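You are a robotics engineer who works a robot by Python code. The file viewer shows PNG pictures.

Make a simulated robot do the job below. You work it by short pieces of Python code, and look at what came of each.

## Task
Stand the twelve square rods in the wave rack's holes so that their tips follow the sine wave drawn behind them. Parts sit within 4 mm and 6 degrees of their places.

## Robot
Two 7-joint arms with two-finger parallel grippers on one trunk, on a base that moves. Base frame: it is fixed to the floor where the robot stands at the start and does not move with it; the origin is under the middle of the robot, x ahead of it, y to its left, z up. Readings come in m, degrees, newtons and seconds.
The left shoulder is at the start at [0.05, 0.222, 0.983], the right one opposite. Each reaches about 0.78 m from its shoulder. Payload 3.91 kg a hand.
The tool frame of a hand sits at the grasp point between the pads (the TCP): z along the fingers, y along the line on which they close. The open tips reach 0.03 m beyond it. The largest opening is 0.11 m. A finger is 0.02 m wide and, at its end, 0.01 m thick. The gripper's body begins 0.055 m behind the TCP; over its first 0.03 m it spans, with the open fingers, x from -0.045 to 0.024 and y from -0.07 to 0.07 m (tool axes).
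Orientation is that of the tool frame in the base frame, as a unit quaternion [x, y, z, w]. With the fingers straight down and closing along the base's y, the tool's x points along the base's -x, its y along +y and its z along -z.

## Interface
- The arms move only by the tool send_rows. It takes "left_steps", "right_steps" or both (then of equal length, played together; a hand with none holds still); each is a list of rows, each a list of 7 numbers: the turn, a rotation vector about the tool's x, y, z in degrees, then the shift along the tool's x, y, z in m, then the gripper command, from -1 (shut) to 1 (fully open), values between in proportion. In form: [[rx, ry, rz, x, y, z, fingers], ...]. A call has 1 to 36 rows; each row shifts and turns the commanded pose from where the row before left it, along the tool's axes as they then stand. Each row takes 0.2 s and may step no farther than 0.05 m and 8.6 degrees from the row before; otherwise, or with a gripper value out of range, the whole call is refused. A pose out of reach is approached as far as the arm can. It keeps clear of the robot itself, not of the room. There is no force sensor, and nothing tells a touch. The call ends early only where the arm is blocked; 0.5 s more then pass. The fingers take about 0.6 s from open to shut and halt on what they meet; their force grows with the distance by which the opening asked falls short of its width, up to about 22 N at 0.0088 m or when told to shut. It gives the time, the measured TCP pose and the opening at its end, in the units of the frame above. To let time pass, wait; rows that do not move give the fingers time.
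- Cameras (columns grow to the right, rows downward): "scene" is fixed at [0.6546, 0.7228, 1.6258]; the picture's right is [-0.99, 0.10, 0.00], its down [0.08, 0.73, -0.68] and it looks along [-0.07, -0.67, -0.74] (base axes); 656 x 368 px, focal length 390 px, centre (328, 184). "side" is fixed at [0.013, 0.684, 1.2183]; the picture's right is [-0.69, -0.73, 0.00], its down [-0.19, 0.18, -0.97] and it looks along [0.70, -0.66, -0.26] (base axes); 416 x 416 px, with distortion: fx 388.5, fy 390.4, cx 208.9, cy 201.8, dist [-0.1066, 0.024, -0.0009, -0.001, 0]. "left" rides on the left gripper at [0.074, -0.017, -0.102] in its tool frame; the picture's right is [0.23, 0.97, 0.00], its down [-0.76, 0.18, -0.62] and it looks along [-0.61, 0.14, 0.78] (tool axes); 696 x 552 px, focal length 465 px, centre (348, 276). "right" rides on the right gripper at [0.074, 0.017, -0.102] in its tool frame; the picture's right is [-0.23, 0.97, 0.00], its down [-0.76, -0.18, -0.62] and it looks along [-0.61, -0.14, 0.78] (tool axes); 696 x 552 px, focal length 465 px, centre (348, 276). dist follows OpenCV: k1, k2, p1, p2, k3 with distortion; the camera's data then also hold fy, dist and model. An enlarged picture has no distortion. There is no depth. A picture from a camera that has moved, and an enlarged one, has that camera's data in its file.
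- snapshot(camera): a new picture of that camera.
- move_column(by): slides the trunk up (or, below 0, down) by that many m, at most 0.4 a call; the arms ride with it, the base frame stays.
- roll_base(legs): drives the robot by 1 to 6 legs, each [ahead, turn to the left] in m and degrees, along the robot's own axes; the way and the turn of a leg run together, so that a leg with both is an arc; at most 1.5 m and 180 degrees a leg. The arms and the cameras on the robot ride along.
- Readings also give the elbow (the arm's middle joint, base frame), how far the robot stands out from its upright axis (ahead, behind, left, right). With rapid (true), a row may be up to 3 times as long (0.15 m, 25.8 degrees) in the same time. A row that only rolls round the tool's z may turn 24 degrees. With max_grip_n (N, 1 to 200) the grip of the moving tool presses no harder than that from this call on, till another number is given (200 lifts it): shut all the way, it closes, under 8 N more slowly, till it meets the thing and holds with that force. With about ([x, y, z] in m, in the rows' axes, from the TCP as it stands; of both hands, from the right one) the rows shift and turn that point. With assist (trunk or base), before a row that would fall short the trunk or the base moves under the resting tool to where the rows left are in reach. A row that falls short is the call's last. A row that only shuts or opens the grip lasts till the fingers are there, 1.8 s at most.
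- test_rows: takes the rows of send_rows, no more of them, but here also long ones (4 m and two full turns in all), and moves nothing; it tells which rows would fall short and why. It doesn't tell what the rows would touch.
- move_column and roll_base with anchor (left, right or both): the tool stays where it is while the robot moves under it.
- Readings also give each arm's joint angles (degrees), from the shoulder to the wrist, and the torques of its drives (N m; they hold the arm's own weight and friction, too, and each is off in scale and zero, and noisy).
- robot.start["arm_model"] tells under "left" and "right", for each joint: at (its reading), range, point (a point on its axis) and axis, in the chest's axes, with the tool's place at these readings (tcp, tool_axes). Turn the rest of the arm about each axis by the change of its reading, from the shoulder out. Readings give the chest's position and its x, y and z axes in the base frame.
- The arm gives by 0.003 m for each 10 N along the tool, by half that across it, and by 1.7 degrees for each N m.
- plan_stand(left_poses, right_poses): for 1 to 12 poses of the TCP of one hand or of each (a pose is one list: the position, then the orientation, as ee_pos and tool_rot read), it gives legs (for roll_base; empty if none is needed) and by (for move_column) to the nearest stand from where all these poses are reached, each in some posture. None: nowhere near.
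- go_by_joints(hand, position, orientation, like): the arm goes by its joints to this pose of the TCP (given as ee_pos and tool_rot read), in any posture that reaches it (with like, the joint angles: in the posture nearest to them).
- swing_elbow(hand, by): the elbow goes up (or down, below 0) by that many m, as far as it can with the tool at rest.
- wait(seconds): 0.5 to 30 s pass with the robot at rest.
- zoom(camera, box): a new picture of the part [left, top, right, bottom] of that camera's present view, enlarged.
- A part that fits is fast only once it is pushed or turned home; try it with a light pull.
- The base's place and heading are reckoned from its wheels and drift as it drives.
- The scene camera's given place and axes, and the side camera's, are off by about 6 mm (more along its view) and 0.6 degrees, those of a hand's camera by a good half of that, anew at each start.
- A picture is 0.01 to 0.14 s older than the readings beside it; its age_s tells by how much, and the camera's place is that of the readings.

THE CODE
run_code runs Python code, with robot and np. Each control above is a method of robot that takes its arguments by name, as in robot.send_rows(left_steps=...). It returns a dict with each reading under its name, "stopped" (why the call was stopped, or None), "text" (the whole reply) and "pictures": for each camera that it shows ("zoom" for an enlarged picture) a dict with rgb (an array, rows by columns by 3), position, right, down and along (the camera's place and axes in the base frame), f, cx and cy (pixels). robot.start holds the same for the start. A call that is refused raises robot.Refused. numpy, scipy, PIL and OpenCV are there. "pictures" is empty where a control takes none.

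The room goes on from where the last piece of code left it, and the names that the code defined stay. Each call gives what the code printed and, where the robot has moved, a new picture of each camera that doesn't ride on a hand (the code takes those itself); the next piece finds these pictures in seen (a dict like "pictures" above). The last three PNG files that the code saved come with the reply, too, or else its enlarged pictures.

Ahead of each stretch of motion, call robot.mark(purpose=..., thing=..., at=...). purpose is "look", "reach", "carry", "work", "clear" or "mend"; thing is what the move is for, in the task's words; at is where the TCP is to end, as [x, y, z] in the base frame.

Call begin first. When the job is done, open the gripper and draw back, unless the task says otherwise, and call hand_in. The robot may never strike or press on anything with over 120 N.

Request:
begin()

```text
The code runs in /workdir/runs/start0.
time: 0.0
left_ee_pos: [0.3296, 0.2336, 1.1607]
left_tool_rot: [-0.001, 1.0, 0.001, 0.0]
left_width: 0.1101
left_joint angles: [-9.8, 146.5, 45.6, 84.0, 147.5, -110.7, 34.9]
left_joint torques: [4.2, 3.43, 2.72, -5.88, 0.04, -0.08, 0.08]
left_elbow: [0.1088, 0.3749, 1.2328]
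right_ee_pos: [0.3908, -0.1013, 1.1985]
right_tool_rot: [0.001, 1.0, 0.001, 0.001]
right_width: 0.11
right_joint angles: [156.1, 7.3, -128.6, 52.2, -25.5, 115.2, -143.6]
right_joint torques: [8.39, 1.13, 2.06, -3.94, 0.0, -0.04, 0.06]
right_elbow: [0.1772, -0.2423, 1.2491]
trunk travel left (down, up): [-0.225, 0.257]
robot x, y, heading: [0.0024, -0.0024, 0.1]
stands out: [0.438, 0.293, 0.449, 0.319]
chest position: [-0.0005, -0.0001, 0.9826]
chest axes: [[1.0, 0.0, 0.0], [0.0, 1.0, 0.0], [0.0, 0.0, 1.0]]
at 0 s; pictures: scene, side
```

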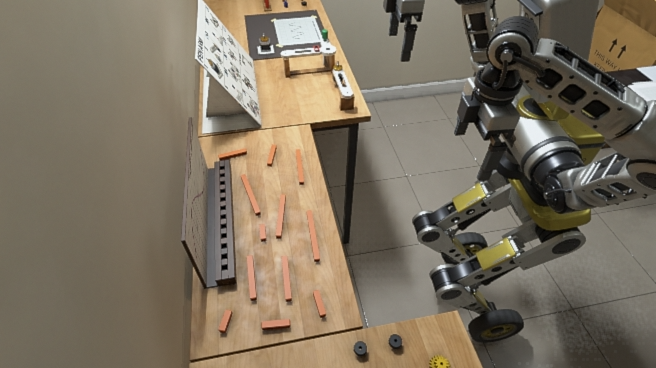

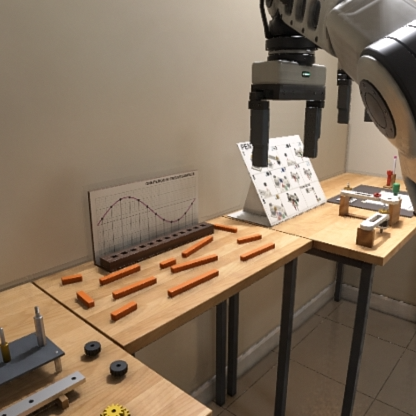

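```python
from PIL import Image
import json
s=robot.start
print({k:v for k,v in s.items() if k not in('pictures','text')})
for k,p in s['pictures'].items():
    print(k,{a:b for a,b in p.items() if a!='rgb'})
z1=robot.zoom(camera='scene',box=[170,130,350,350])
z2=robot.zoom(camera='side',box=[50,160,290,340])
z3=robot.zoom(camera='side',box=[80,160,220,280])
for i,z in enumerate([z1,z2,z3]):
    p=z['pictures']['zoom']; print(p['rgb'].shape,{a:b for a,b in p.items() if a!='rgb'})
    Image.fromarray(p['rgb']).save(f'z{i}.png')
```

```text
{'stopped': None, 'time': 0.0, 'left_ee_pos': [0.3296, 0.2336, 1.1607], 'left_tool_rot': [-0.001, 1.0, 0.001, 0.0], 'left_width': 0.1101, 'left_joint angles': [-9.8, 146.5, 45.6, 84.0, 147.5, -110.7, 34.9], 'left_joint torques': [4.2, 3.43, 2.72, -5.88, 0.04, -0.08, 0.08], 'left_elbow': [0.1088, 0.3749, 1.2328], 'right_ee_pos': [0.3908, -0.1013, 1.1985], 'right_tool_rot': [0.001, 1.0, 0.001, 0.001], 'right_width': 0.11, 'right_joint angles': [156.1, 7.3, -128.6, 52.2, -25.5, 115.2, -143.6], 'right_joint torques': [8.39, 1.13, 2.06, -3.94, 0.0, -0.04, 0.06], 'right_elbow': [0.1772, -0.2423, 1.2491], 'trunk travel left (down, up)': [-0.225, 0.257], 'robot x, y, heading': [0.0024, -0.0024, 0.1], 'stands out': [0.438, 0.293, 0.449, 0.319], 'chest position': [-0.0005, -0.0001, 0.9826], 'chest axes': [[1.0, 0.0, 0.0], [0.0, 1.0, 0.0], [0.0, 0.0, 1.0]], 'arm_model': {'left': {'at': [-9.82, 146.49, 45.58, 84.02, 147.48, -110.66, 34.94], 'range': [[-66.0, 170.0], [-23.0, 147.0], [-147.0, 147.0], [2.0, 144.0], [-164.0, 164.0], [-115.0, 115.0], [-172.0, 172.0]], 'point': [[0.05, 0.1578, 0.0], [0.05, 0.2222, 0.0], [0.0627, 0.2715, 0.0733], [0.1074, 0.3746, 0.2499], [0.1794, 0.3376, 0.2982], [0.3298, 0.2329, 0.3674], [0.3298, 0.2329, 0.3124]], 'axis':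 [[0.0, -1.0, 0.0], [0.9854, 0.0, -0.1705], [-0.1421, -0.5521, -0.8215], [0.6378, 0.5836, -0.5026], [-0.7676, 0.5347, -0.3534], [-0.5714, -0.8207, -0.0005], [-0.0007, -0.0001, 1.0]], 'slides': [False, False, False, False, False, False, False], 'tcp': [0.3299, 0.2329, 0.1774], 'tool_axes': [[-1.0, -0.0016, -0.0007], [-0.0016, 1.0, 0.0001], [0.0007, 0.0001, -1.0]]}, 'right': {'at': [156.09, 7.25, -128.62, 52.22, -25.45, 115.16, -143.59], 'range': [[-66.0, 170.0], [-23.0, 147.0], [-147.0, 147.0], [2.0, 144.0], [-164.0, 164.0], [-115.0, 115.0], [-172.0, 172.0]], 'point': [[0.05, -0.1578, 0.0], [0.05, -0.2222, 0.0], [0.0859, -0.2335, 0.081], [0.1819, -0.2443, 0.2666], [0.2479, -0.2065, 0.3223], [0.3906, -0.1016, 0.4059], [0.3907, -0.1016, 0.3509]], 'axis': [[0.0, -1.0, 0.0], [0.9142, 0.0, -0.4053], [0.402, -0.1263, 0.9069], [-0.6824, 0.6191, 0.3887], [0.7289, 0.5353, 0.4269], [-0.5919, 0.806, 0.0], [0.0015, 0.0012, -1.0]], 'slides': [False, False, False, False, False, False, False], 'tcp': [0.3909, -0.1014, 0.2159], 'tool_axes': [[-1.0, 0.002, -0.0015], [0.002, 1.0, 0.0012], [0.0015, 0.0012, -1.0]]}}}
scene {'position': array([0.6546, 0.7228, 1.6258]), 'right': array([-0.9945,  0.105 ,  0.    ]), 'down': array([ 0.0773,  0.7323, -0.6766]), 'along': array([-0.071 , -0.6729, -0.7363]), 'f': 390.5, 'cx': 328.0, 'cy': 184.0, 'age_s': 0.115}
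right {'position': array([ 0.3169, -0.0843,  1.3001]), 'right': array([2.306e-01, 9.731e-01, 8.000e-04]), 'down': array([ 0.76  , -0.1806,  0.6242]), 'along': array([ 0.6076, -0.1433, -0.7812]), 'f': 464.8, 'cx': 348.0, 'cy': 276.0, 'age_s': 0.038}
left {'position': array([0.2563, 0.2165, 1.2621]), 'right': array([-0.2283,  0.9736, -0.0014]), 'down': array([0.7612, 0.1794, 0.6233]), 'along': array([ 0.6071,  0.1413, -0.782 ]), 'f': 464.8, 'cx': 348.0, 'cy': 276.0, 'age_s': 0.044}
side {'position': array([0.013 , 0.684 , 1.2183]), 'right': array([-0.6862, -0.7274,  0.    ]), 'down': array([-0.1891,  0.1784, -0.9656]), 'along': array([ 0.7024, -0.6626, -0.26  ]), 'f': 388.5, 'cx': 208.9, 'cy': 201.8, 'fy': 390.4, 'dist': array([-0.1066,  0.024 , -0.0009, -0.001 ,  0.    ]), 'model': 'radial', 'age_s': 0.084}
(368, 656, 3) {'position': array([0.6546, 0.7228, 1.6258]), 'right': array([-0.9945,  0.105 ,  0.    ]), 'down': array([ 0.0773,  0.7323, -0.6766]), 'along': array([-0.071 , -0.6729, -0.7363]), 'f': 653.2, 'cx': 441.7, 'cy': 90.3, 'age_s': 0.115}
(416, 416, 3) {'position': array([0.013 , 0.684 , 1.2183]), 'right': array([-0.6862, -0.7274,  0.    ]), 'down': array([-0.1891,  0.1784, -0.9656]), 'along': array([ 0.7024, -0.6626, -0.26  ]), 'f': 655.5, 'cx': 276.3, 'cy': 123.8, 'age_s': 0.084}
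(416, 416, 3) {'position': array([0.013 , 0.684 , 1.2183]), 'right': array([-0.6862, -0.7274,  0.    ]), 'down': array([-0.1891,  0.1784, -0.9656]), 'along': array([ 0.7024, -0.6626, -0.26  ]), 'f': 1137.9, 'cx': 383.3, 'cy': 153.6, 'age_s': 0.084}
at 0 s; pictures: z0.png, z1.png, z2.png
```

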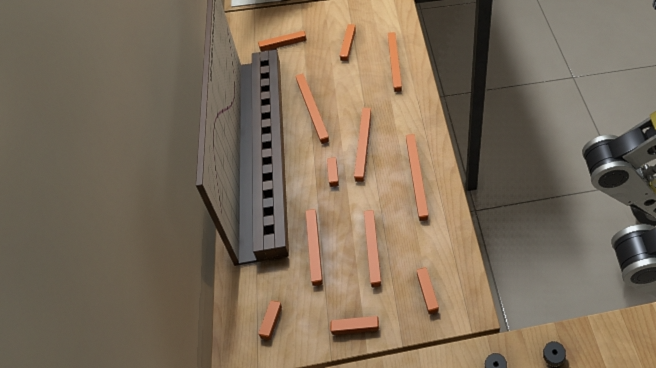

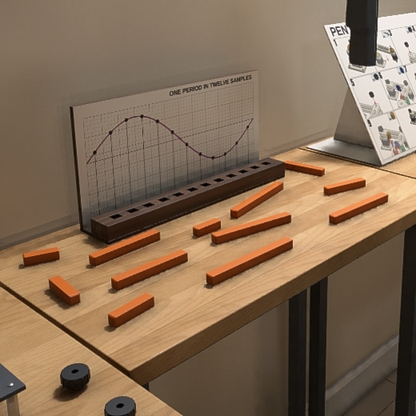

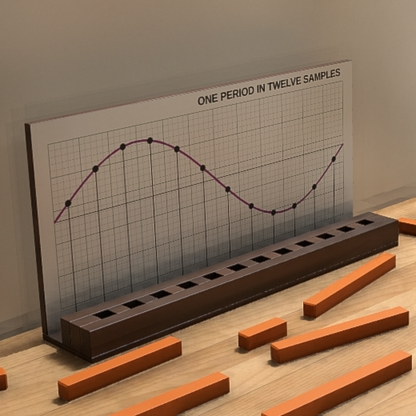

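```python
def snap(c):
    return robot.snapshot(camera=c)['pictures'][c]
def zoom(c,box):
    return robot.zoom(camera=c,box=[float(b) for b in box])['pictures']['zoom']
def save(p,name,scale=1):
    im=Image.fromarray(p['rgb'] if isinstance(p,dict) else p)
    if scale!=1: im=im.resize((int(im.width*scale),int(im.height*scale)),Image.BICUBIC)
    im.save(name)
L0=snap('left');R0=snap('right')
save(L0,'l.png');save(R0,'r.png')
```

```text
at 0 s; pictures: l.png, r.png
```

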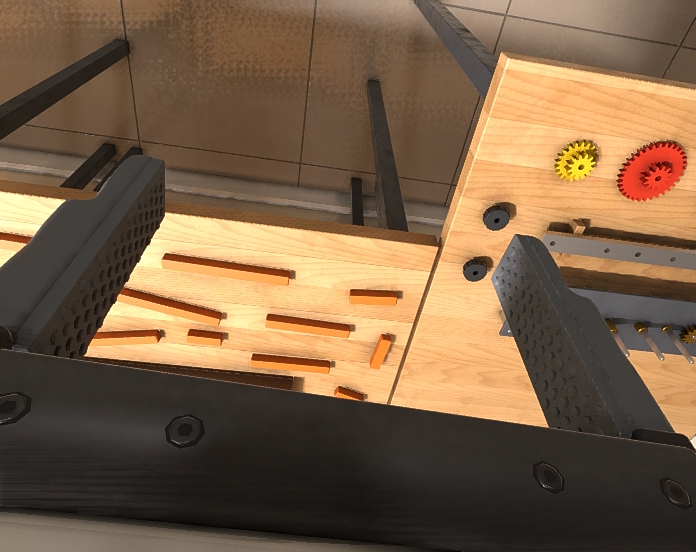

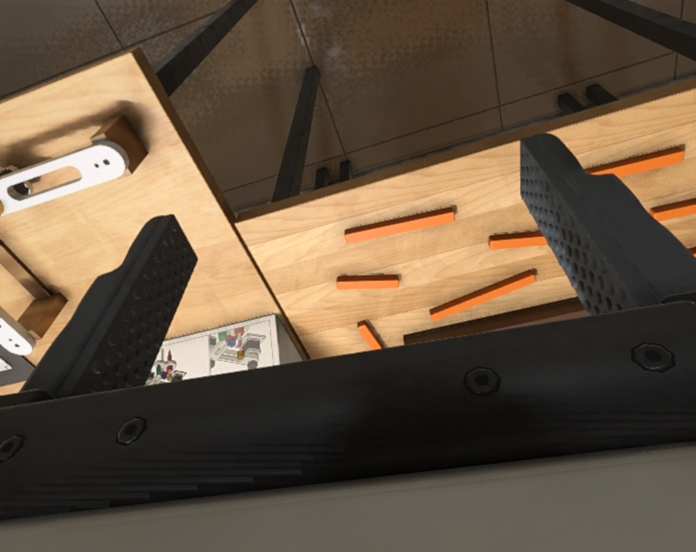

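```python
import cv2
from scipy.spatial.transform import Rotation as Rot
def camR(p): return np.array([p['right'],p['down'],p['along']])
def proj(p,X):
    X=np.asarray(X,float); c=(X-p['position'])@camR(p).T
    return np.stack([p['cx']+p['f']*c[...,0]/c[...,2],p['cy']+p.get('fy',p['f'])*c[...,1]/c[...,2]],-1)
def ray(p,uv):
    uv=np.asarray(uv,float)
    d=np.stack([(uv[...,0]-p['cx'])/p['f'],(uv[...,1]-p['cy'])/p.get('fy',p['f']),np.ones(uv.shape[:-1])],-1)@camR(p)
    return d/np.linalg.norm(d,axis=-1,keepdims=True)
def onz(p,uv,z):
    d=ray(p,uv); t=(z-p['position'][2])/d[...,2]
    return p['position']+d*t[...,None]
def tri(*obs):
    A=np.zeros((3,3));b=np.zeros(3)
    for p,uv in obs:
        d=ray(p,uv);M=np.eye(3)-np.outer(d,d);A+=M;b+=M@p['position']
    X=np.linalg.solve(A,b)
    return X,[float(np.linalg.norm(np.cross(X-p['position'],ray(p,uv)))) for p,uv in obs]
def mosaic(cam,box,k,base):
    # pinhole mosaic at k times
    H,W=base['rgb'].shape[:2]; f=base['f']*k
    l,t,r,b=box; w=int((r-l)*k);h=int((b-t)*k)
    out=dict(position=base['position'],right=base['right'],down=base['down'],along=base['along'],f=f,cx=(base['cx']-l)*k,cy=(base['cy']-t)*k)
    img=np.zeros((h,w,3),np.float32); wt=np.zeros((h,w),np.float32)
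    tw,th=W/k,H/k
    nx=int(np.ceil((r-l-tw)/(tw*.85)))+1; ny=int(np.ceil((b-t-th)/(th*.85)))+1
    for x in np.linspace(l,r-tw,max(nx,1)):
        for y in np.linspace(t,b-th,max(ny,1)):
            z=zoom(cam,[x,y,x+tw,y+th])
            s_=f/z['f']; M=np.array([[s_,0,out['cx']-s_*z['cx']],[0,s_,out['cy']-s_*z['cy']]])
            hh,ww=z['rgb'].shape[:2]
            yy,xx=np.mgrid[:hh,:ww]; m=np.minimum(np.minimum(xx,ww-1-xx),np.minimum(yy,hh-1-yy)).astype(np.float32)+.01
            m=cv2.warpAffine(m,M,(w,h))
            img+=cv2.warpAffine(z['rgb'].astype(np.float32),M,(w,h),flags=cv2.INTER_LINEAR,borderMode=cv2.BORDER_REPLICATE)*m[...,None]; wt+=m
    out['rgb']=np.clip(img/np.maximum(wt,1e-6)[...,None],0,255).astype(np.uint8)
    return out
P0=s['pictures']
SC=mosaic('scene',[170,130,350,350],6,P0['scene'])
SD=mosaic('side',[50,160,290,340],6,P0['side'])
save(SC,'sc.png');save(SD,'sd.png')
print(SC['rgb'].shape,SD['rgb'].shape)
```

```text
(1320, 1080, 3) (1080, 1440, 3)
at 0 s; pictures: sc.png, sd.png
```

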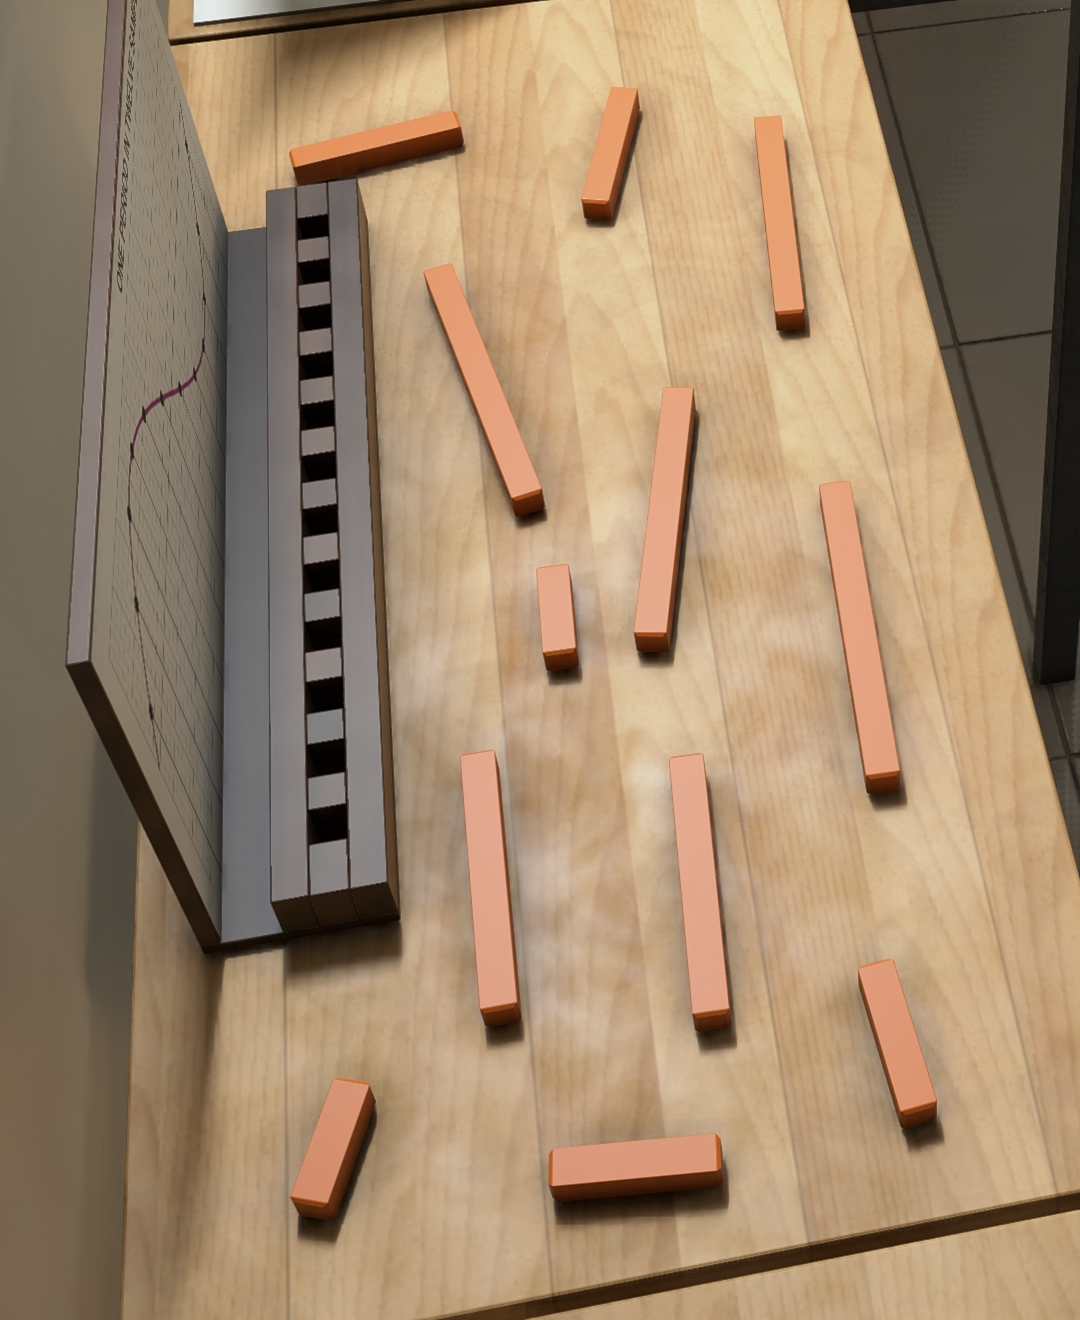

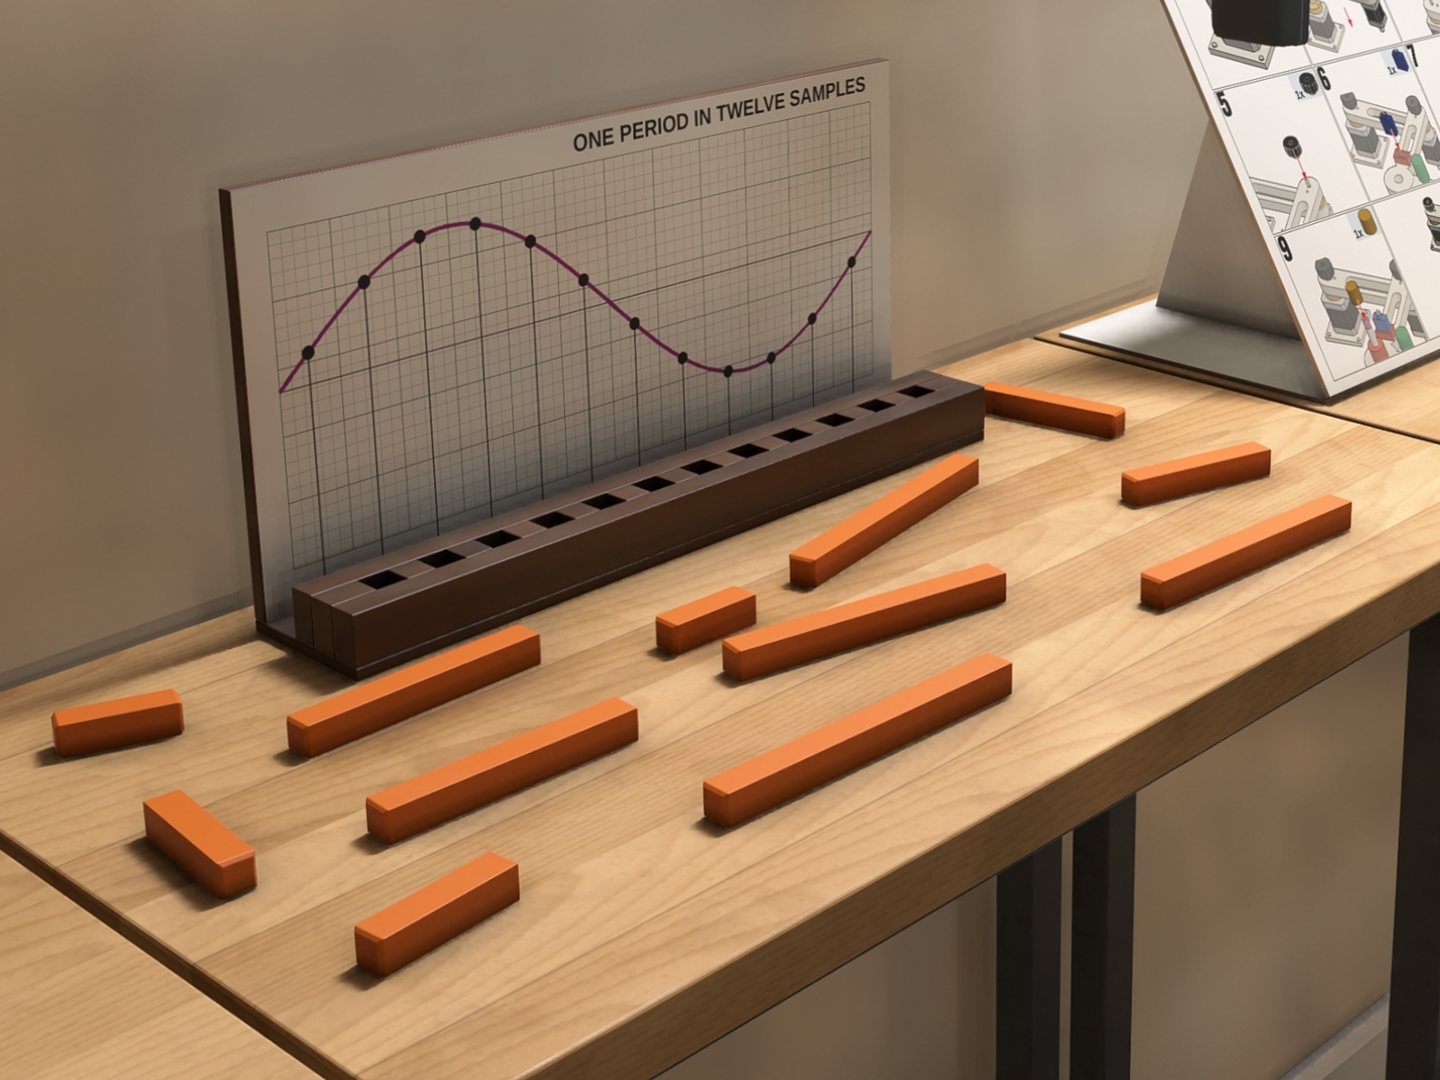

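```python
LM=mosaic('left',[0,170,480,420],3,L0)
RM=mosaic('right',[216,100,696,370],3,R0)
save(LM,'lm.png');save(RM,'rm.png')
```

```text
at 0 s; pictures: lm.png, rm.png
```

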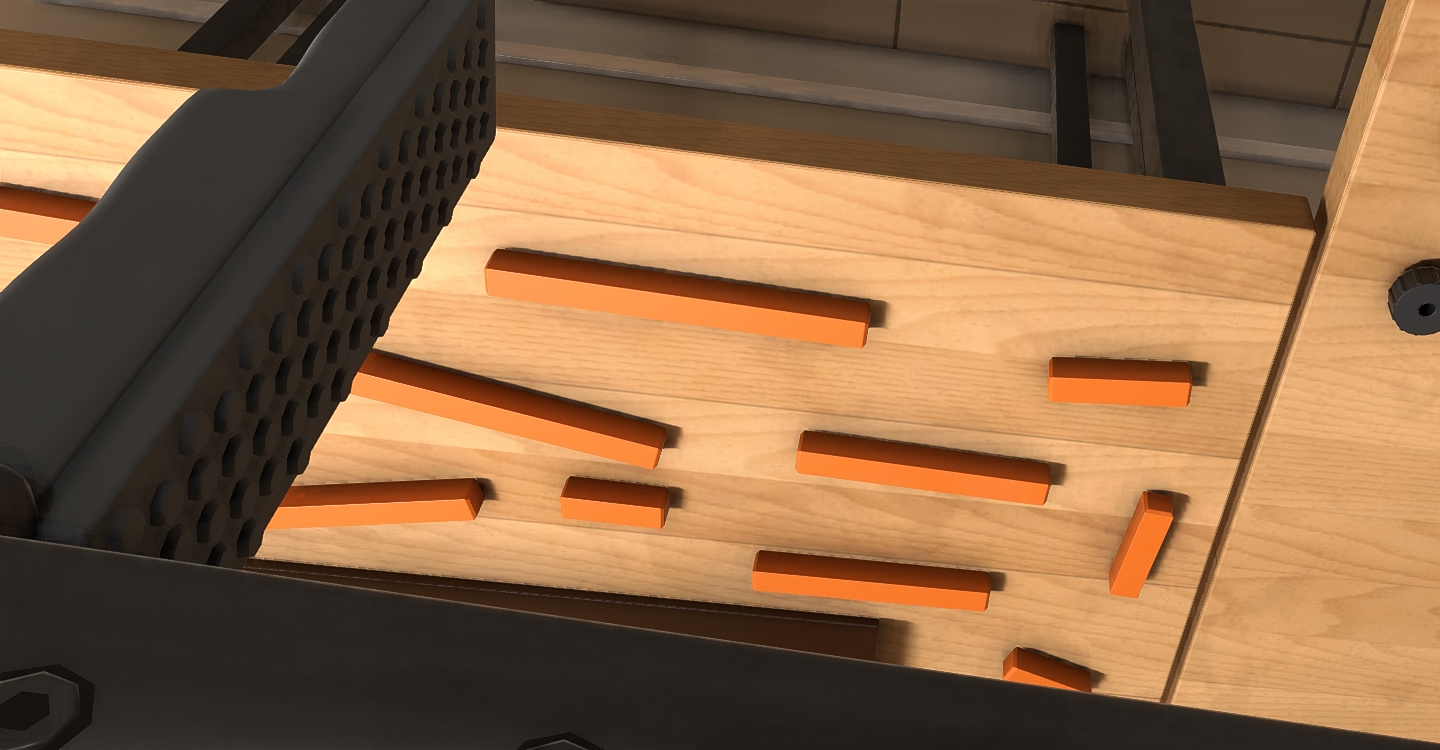

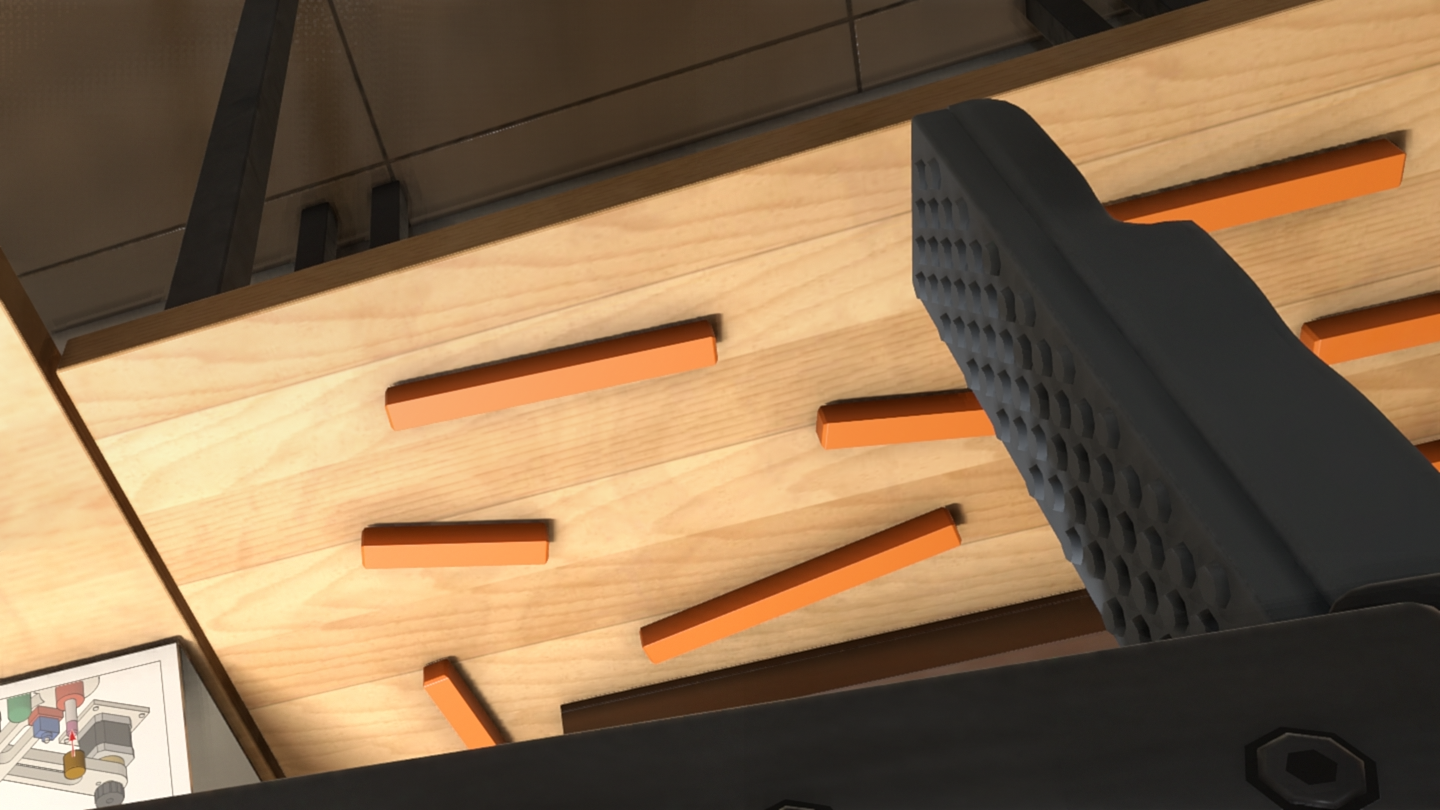

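```python
# rough points
pairs={'hole1':((328,823),(383,579)),'hole12':((313,226),(917,391)),'rackFL':((386,882),(354,614)),'rackBL':((271,898),(293,590)),'rackFR':((357,180),(984,386)),'rackBR':((267,191),(927,371)),
'boardTL':((90,661),(231,190)),'F+':((882,772),(716,787)),'J+':((917,1105),(368,933)),'C+':((790,310),(1152,578)),'dot1':((152,714),(308,352)),'dot4':((132,450),(475,223)),'dot12':((187,146),(852,262))}
for k,(a,b) in pairs.items():
    X,r=tri((SC,a),(SD,b));print(k,X.round(4),np.round(r,4))
def omask(img):
    f=img.astype(np.float32)+1
    R,G,B=f[...,0],f[...,1],f[...,2]
    return (R-G)/(R+G+B), f
for n,p in dict(SC=SC,SD=SD,LM=LM,RM=RM).items():
    m,_=omask(p['rgb']); 
    p['om']=m
im=np.hstack([cv2.resize(np.clip(p['om']*600,0,255).astype(np.uint8),None,fx=600/p['om'].shape[0],fy=600/p['om'].shape[0]) for p in (SC,SD)])
im2=np.hstack([cv2.resize(np.clip(p['om']*600,0,255).astype(np.uint8),None,fx=400/p['om'].shape[0],fy=400/p['om'].shape[0]) for p in (LM,RM)])
save(im,'a.png');save(im2,'b.png')
```

```text
hole1 [0.8436 0.2307 0.8288] [0.0009 0.0009]
hole12 [ 0.8747 -0.1025  0.8277] [0.0001 0.0001]
rackFL [0.8199 0.2582 0.8286] [0.0005 0.0005]
rackBL [0.8631 0.2612 0.8273] [0.0018 0.0018]
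rackFR [ 0.8556 -0.1327  0.8279] [0.0004 0.0004]
rackBR [ 0.8994 -0.1318  0.826 ] [0.0006 0.0006]
boardTL [0.8845 0.2652 0.996 ] [0.0002 0.0002]
F+ [0.6285 0.2203 0.8116] [0.0013 0.0013]
J+ [0.6279 0.3609 0.8117] [0.0021 0.0021]
C+ [ 0.6499 -0.0384  0.8105] [0.0006 0.0006]
dot1 [0.8872 0.2353 0.9199] [0.0003 0.0003]
dot4 [0.8958 0.1453 0.9591] [0.0005 0.0005]
dot12 [ 0.9189 -0.0963  0.8904] [0.0002 0.0002]
at 0 s; pictures: a.png, b.png
```

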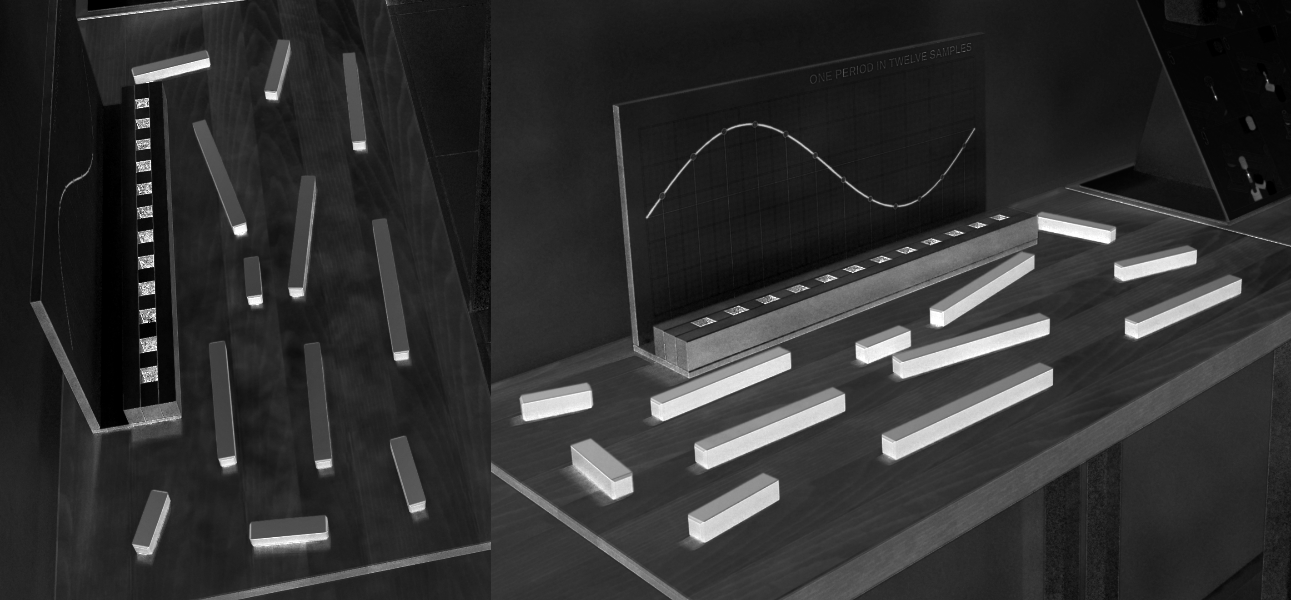

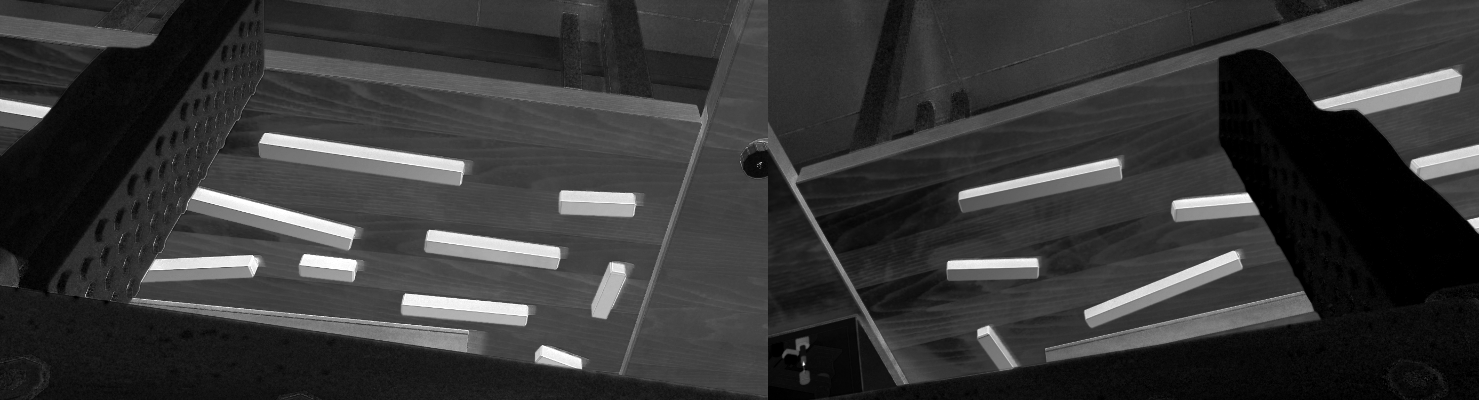

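```python
from scipy.optimize import least_squares
from scipy.ndimage import map_coordinates, gaussian_filter
from PIL import ImageDraw
ends={'A':((291,152),(459,115)),'B':((625,88),(597,202)),'C':((768,117),(790,312)),'D':((438,267),(527,494)),'E':((679,388),(652,634)),'F':((835,483),(882,774)),'G':((552,566),(560,652)),'H':((478,752),(499,1007)),'I':((686,756),(711,1014)),'J':((876,962),(917,1107)),'K':((352,1082),(312,1202)),'L':((550,1165),(720,1152))}
ends['A']=((293,157),(459,119))
rod0={}
for k,(a,b) in ends.items():
    A=onz(SC,a,.8115);B=onz(SC,b,.8115);c=(A+B)/2;d=B-A
    rod0[k]=[c[0],c[1],np.arctan2(d[1],d[0]),np.linalg.norm(d)]
    print(k,c.round(4),round(np.degrees(rod0[k][2]),1),round(rod0[k][3]*1000,1))
def corr(p,d):
    q=dict(p); R=Rot.from_rotvec(d[3:]).as_matrix()
    q['position']=p['position']+d[:3]
    M=camR(p); u,_,vt=np.linalg.svd(M); M=u@vt
    q['right'],q['down'],q['along']=M@R.T
    return q
def rod_edges(c,R,L,w,ch):
    # R columns: axis, side, up. returns (P,Q,n1,n2)
    E=[];h=w/2;l=L/2
    cs=[(1,1),(-1,1),(-1,-1),(1,-1)]
    for i in range(4):
        a=cs[i];b=cs[(i+1)%4]
        n=np.array([0,(a[0]+b[0])/2,(a[1]+b[1])/2.])
        E.append(([-l+ch,a[0]*h,a[1]*h],[l-ch,a[0]*h,a[1]*h],[0,a[0],0],[0,0,a[1]],'long'))
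        for sg in(1,-1):
            nc=(n+[sg,0,0])/2**.5
            E.append(([sg*(l-ch),a[0]*h,a[1]*h],[sg*(l-ch),b[0]*h,b[1]*h],n,nc,'end'))
            E.append(([sg*l,a[0]*(h-ch),a[1]*(h-ch)],[sg*l,b[0]*(h-ch),b[1]*(h-ch)],[sg,0,0],nc,'end'))
    P=np.array([e[0] for e in E],float)@R.T+c;Q=np.array([e[1] for e in E],float)@R.T+c
    n1=np.array([e[2] for e in E],float)@R.T;n2=np.array([e[3] for e in E],float)@R.T
    return P,Q,n1,n2,np.array([e[4]=='long' for e in E])
def Rz(a): return Rot.from_rotvec([0,0,a]).as_matrix()
def drawsegs(p,segs,col=(0,255,0),img=None):
    img=p['rgb'].copy() if img is None else img
    for P,Q in segs:
        a=proj(p,P);b=proj(p,Q)
        if np.abs(np.r_[a,b]).max()<1e4: cv2.line(img,tuple(np.round(a*16).astype(int)),tuple(np.round(b*16).astype(int)),col,1,cv2.LINE_AA,4)
    return img
# close look at ends
save(np.hstack([cv2.resize(SD['rgb'][830:990,340:540],None,fx=3,fy=3,interpolation=cv2.INTER_CUBIC),cv2.resize(SC['rgb'][1070:1230,530:730],None,fx=3,fy=3,interpolation=cv2.INTER_CUBIC)]),'a.png')
save(np.hstack([cv2.resize(SD['rgb'][530:690,250:450],None,fx=3,fy=3,interpolation=cv2.INTER_CUBIC),cv2.resize(SC['rgb'][790:950,210:410],None,fx=3,fy=3,interpolation=cv2.INTER_CUBIC)]),'b.png')
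```

```text
A [ 0.8519 -0.18    0.8115] -166.5 84.7
B [ 0.7331 -0.1631  0.8115] 79.9 84.8
C [ 0.6513 -0.1058  0.8115] 91.3 137.8
D [ 0.7946 -0.0119  0.8115] 107.2 151.9
E [0.711  0.0736 0.8115] 83.7 137.2
F [0.6321 0.1442 0.8115] 93.0 151.1
G [0.7589 0.1242 0.8115] 94.7 45.4
H [0.7841 0.2484 0.8115] 95.6 112.7
I [0.7031 0.2593 0.8115] 93.0 112.7
J [0.6325 0.3302 0.8115] 99.7 59.1
K [0.8366 0.3499 0.8115] 75.7 44.6
L [0.729  0.3678 0.8115] 178.5 60.2
at 0 s; pictures: a.png, b.png
```

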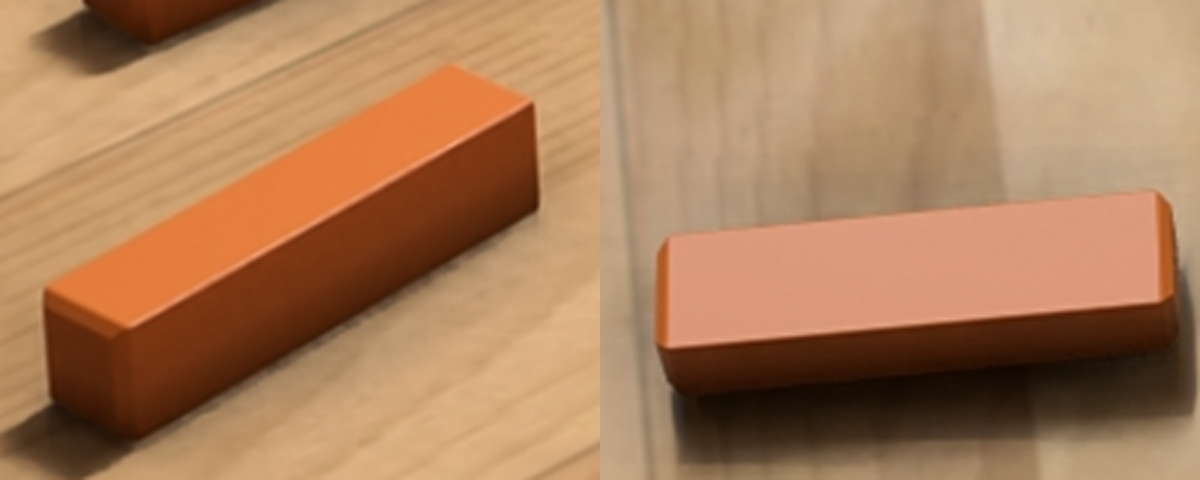

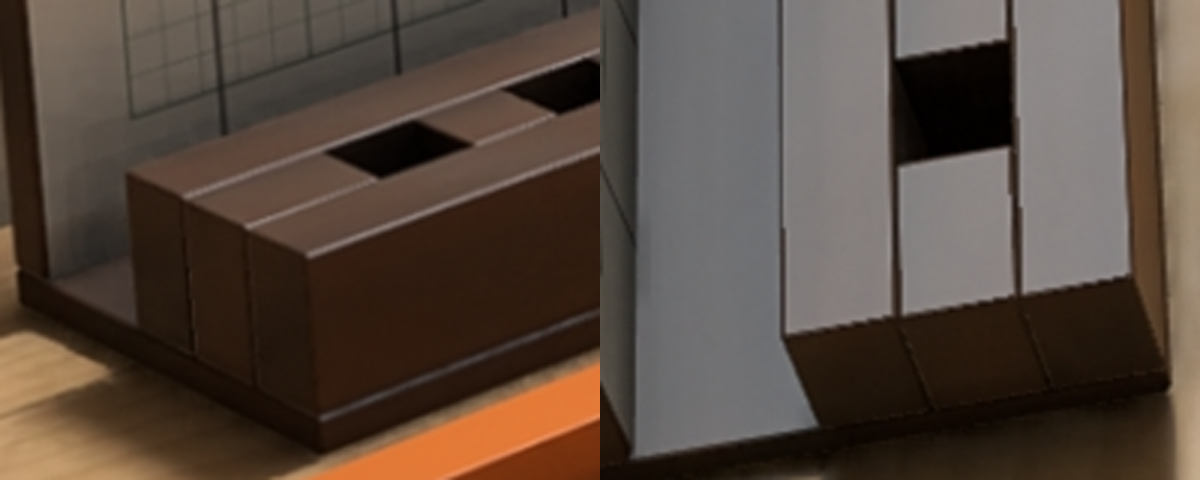

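```python
names=list(rod0)
cams={'SC':SC,'SD':SD,'LM':LM,'RM':RM}
for p in cams.values(): p['g']=np.stack([gaussian_filter(np.sqrt(p['rgb'][...,i].astype(np.float32)),0.8) for i in range(3)],-1)
def search(p,uv,n,rng):
    ts=np.arange(-rng-1,rng+1.01,.5)
    pts=uv[:,None,:]+ts[None,:,None]*n[:,None,:]
    tn=np.stack([-n[:,1],n[:,0]],-1)
    v=0
    for o in(-1.5,0,1.5):
        q=pts+o*tn[:,None,:]
        v=v+np.stack([map_coordinates(p['g'][...,i],[q[...,1],q[...,0]],order=1,mode='nearest') for i in range(3)],-1)/3
    g=np.linalg.norm(v[:,2:]-v[:,:-2],axis=-1); ts=ts[1:-1]
    gw=g*np.exp(-.5*(ts/(rng*1.0))**2)
    i=np.clip(gw.argmax(1),1,len(ts)-2); r=np.arange(len(i))
    a,b,c=g[r,i-1],g[r,i],g[r,i+1]
    den=a-2*b+c
    off=np.where(den<-1e-6,.5*(a-c)/np.where(den<-1e-6,den,-1),0).clip(-1,1)*.5
    ok=(b>=a)&(b>=c)
    return uv+(ts[i]+off)[:,None]*n, b*ok
# rack frame: origin at top centre, u along +y-ish (hole1 side), v toward the board (+x-ish)
def rackR(yaw): return Rz(yaw)  # columns: v(x), u(y), z
def rack_edges(r):
    x,y,yaw,zt,pitch,hs,Lr,Wr,zb=r
    R=Rz(yaw);c=np.array([x,y,zt]);E=[]
    for i in range(12):
        u=(5.5-i)*pitch
        E.append(([-hs/2,u+hs/2,0],[hs/2,u+hs/2,0]));E.append(([-hs/2,u-hs/2,0],[hs/2,u-hs/2,0]))
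        E.append(([-hs/2,u-hs/2,0],[-hs/2,u+hs/2,0]));E.append(([hs/2,u-hs/2,0],[hs/2,u+hs/2,0]))
    E+= [([-Wr/2,-Lr/2,0],[-Wr/2,Lr/2,0]),([-Wr/2,Lr/2,0],[Wr/2,Lr/2,0]),([-Wr/2,-Lr/2,0],[Wr/2,-Lr/2,0]),([-Wr/2,Lr/2,0],[-Wr/2,Lr/2,zb-zt]),([-Wr/2,-Lr/2,0],[-Wr/2,-Lr/2,zb-zt]),([-Wr/2,-Lr/2,zb-zt],[-Wr/2,Lr/2,zb-zt])]
    E=np.array(E,float)
    return E[:,0]@R.T+c,E[:,1]@R.T+c
def unpack(x):
    return x[:24].reshape(4,6),x[24:72].reshape(12,4),x[72],x[73],x[74:82]
def alledges(x):
    cd,rd,w,zt,rk=unpack(x)
    out=[rod_edges(np.array([r[0],r[1],zt+w/2]),Rz(r[2]),r[3],w,.0015) for r in rd]
    P=np.vstack([o[0] for o in out]);Q=np.vstack([o[1] for o in out])
    rp,rq=rack_edges(np.r_[rk,zt])
    return np.vstack([P,rp]),np.vstack([Q,rq]),out
x=np.r_[np.zeros(24),np.array([rod0[k] for k in names]).ravel(),.014,.7975,[.859,.064,np.arctan2(.0311,.3332),.828,.0303,.015,.392,.044]]
x[27:72:4]+=.002
# rough init through hand-picked points for camera offsets
pts={'LM':[('F',1,(866,335)),('F',-1,(486,282)),('J',1,(1190,393)),('J',-1,(1049,389)),('H',1,(988,600)),('H',-1,(753,581)),('G',1,(665,516)),('G',-1,(561,507))],
'RM':[('C',1,(716,349)),('C',-1,(389,416)),('B',1,(548,552)),('B',-1,(362,555)),('D',1,(955,533)),('D',-1,(647,651)),('F',1,(1403,172))],
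'SD':[('F',1,(716,788)),('F',-1,(1001,658)),('J',1,(368,934)),('J',-1,(506,858)),('C',1,(1152,579)),('C',-1,(1341,498)),('H',1,(297,721)),('H',-1,(530,628)),('B',1,(1129,476)),('B',-1,(1263,445)),('K',1,(56,717))],
'SC':[(k,sg,ends[k][(sg+1)//2]) for k in names for sg in(-1,1)]}
ci={k:i for i,k in enumerate(cams)}
sig=np.array([[.006]*3+[.0105]*3]*2+[[.0035]*3+[.006]*3]*2)/1.4
def f0(x):
    cd,rd,w,zt,rk=unpack(x);res=[]
    for c,l in pts.items():
        p=corr(cams[c],cd[ci[c]])
        for k,sg,uv in l:
            r=rd[names.index(k)];X=np.array([r[0],r[1],zt+w])+Rz(r[2])[:,0]*sg*(r[3]/2-.001)
            res+=list((proj(p,X)-uv)/2)
    r=rk;R=Rz(r[2]);c0=np.array([r[0],r[1],r[3]])
    for k,X in dict(hole1=[0,5.5*r[4],0],hole12=[0,-5.5*r[4],0],rackFL=[-r[7]/2,r[6]/2,0],rackFR=[-r[7]/2,-r[6]/2,0],rackBL=[r[7]/2,r[6]/2,0],rackBR=[r[7]/2,-r[6]/2,0]).items():
        for c,uv in zip(('SC','SD'),pairs[k]): res+=list((proj(corr(cams[c],cd[ci[c]]),c0+R@X)-uv)/2)
    return np.r_[res,(cd/sig).ravel(),(w-.014)*1e4,(rk[5]-.015)*1e4]
so=least_squares(f0,x,x_scale=.001);x=so.x;print(np.abs(so.fun).max());print(unpack(x)[0].round(4),x[72:])
def getobs(x,rng):
    cd=unpack(x)[0];P,Q,out=alledges(x);obs=[]
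    n1=np.vstack([o[2] for o in out]);n2=np.vstack([o[3] for o in out]);lg=np.concatenate([o[4] for o in out]);nr=len(n1)
    for c,p0 in cams.items():
        p=corr(p0,cd[ci[c]]);H,W=p['rgb'].shape[:2]
        I=[];U=[];N=[]
        for e in range(len(P)):
            if e<nr:
                v=p['position']-(P[e]+Q[e])/2;v/=np.linalg.norm(v);a,b=v@n1[e],v@n2[e]
                if max(a,b)<0.02: continue
                if not lg[e] and min(a,b)>0: continue
                if lg[e] and 0<min(a,b)<.25: continue
                if min(n1[e][2],n2[e][2])<-.5 and c!='SD': continue
            else:
                j=e-nr
                if c in('LM','RM'): continue
                if c=='SC' and j in(51,52,53): continue
                if c=='SD' and j in (50,48): continue
                if c=='SC' and j<48 and j%4>=2: continue
            a=proj(p,P[e]);b=proj(p,Q[e]);l=np.linalg.norm(b-a)
            if l<8: continue
            k=int(np.clip(l/10,2,10));t=(np.arange(k)+1)/(k+1)
            d=(b-a)/l
            for tt in t:
                u=a+(b-a)*tt
                if 10<u[0]<W-10 and 10<u[1]<H-10:
                    if c in('LM','RM') and p0['om'][int(u[1])-8:int(u[1])+9,int(u[0])-8:int(u[0])+9].min()<.05: continue
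                    I.append(e);U.append(u);N.append([-d[1],d[0]])
        uv,g=search(p0,np.array(U),np.array(N),rng);ok=g>.35
        obs.append((c,np.array(I)[ok],uv[ok]))
    return obs
def f1(x,obs):
    cd=unpack(x)[0];P,Q,_=alledges(x);res=[]
    for c,I,uv in obs:
        p=corr(cams[c],cd[ci[c]]);a=proj(p,P[I]);b=proj(p,Q[I]);d=b-a;d/=np.linalg.norm(d,axis=1)[:,None]
        res.append((uv-a)[:,0]*-d[:,1]+(uv-a)[:,1]*d[:,0])
    r=np.concatenate(res); r=np.sign(r)*np.sqrt(2*np.log1p(r**2/.7**2)*.7**2/2)
    return np.r_[r/1.5,(cd/sig).ravel()]
for rng in(5,3,2.5):
    obs=getobs(x,rng);so=least_squares(f1,x,args=(obs,),x_scale=.001,max_nfev=15);x=so.x;print(rng,len(so.fun),so.fun.std())
cd,rd,w,zt,rk=unpack(x)
print(cd.round(4));print('w',w,'table',zt,'rack',rk.round(4),np.degrees(rk[2]))
for k,r in zip(names,rd):print(k,r[:2].round(4),np.degrees(r[2]).round(1),(r[3]*1000).round(1))
P,Q,_=alledges(x)
for c in('SC','SD','LM'): save(drawsegs(corr(cams[c],cd[ci[c]]),zip(P,Q)),c+'.png')
```

```text
1.4892232158026673
[[-0.0011  0.0018 -0.0002  0.002   0.0038 -0.0086]
 [ 0.0034 -0.0007  0.0022  0.001   0.0035 -0.0025]
 [-0.0021 -0.     -0.0024  0.0011  0.0051  0.0005]
 [ 0.0013 -0.0004  0.0018 -0.0027 -0.006   0.0022]] [0.014      0.80272862 0.84796977 0.07075554 0.08337496 0.831818
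 0.02991875 0.015      0.38729141 0.04212543]
5 1111 0.2803256826696035
3 1077 0.21415994951524572
2.5 1048 0.203874091884542
[[-0.0008  0.0007  0.001   0.0047  0.0031 -0.0095]
 [ 0.0016 -0.0005  0.0018  0.0022  0.0022 -0.0019]
 [-0.0021 -0.0002 -0.0022  0.0012  0.0061  0.0024]
 [ 0.0018  0.0002  0.0012 -0.0022 -0.0052 -0.0004]]
w 0.013669553862462644 table 0.8023802844461281 rack [0.8489 0.0718 0.0835 0.8315 0.0299 0.0148 0.3875 0.0435] 4.783514515853149
A [ 0.8392 -0.1681] -165.8 85.2
B [ 0.7216 -0.1523] 78.7 85.1
C [ 0.6407 -0.0956] 90.9 137.8
D [ 0.7836 -0.0025] 106.9 152.1
E [0.7019 0.082 ] 82.9 138.2
F [0.6238 0.1527] 92.8 152.3
G [0.7494 0.132 ] 93.7 46.6
H [0.7757 0.2551] 95.2 113.5
I [0.6953 0.266 ] 92.6 113.5
J [0.6258 0.3376] 100.2 60.7
K [0.8292 0.3548] 73.6 46.1
L [0.7208 0.3742] 179.1 63.6
at 0 s; pictures: SC.png, SD.png, LM.png
```

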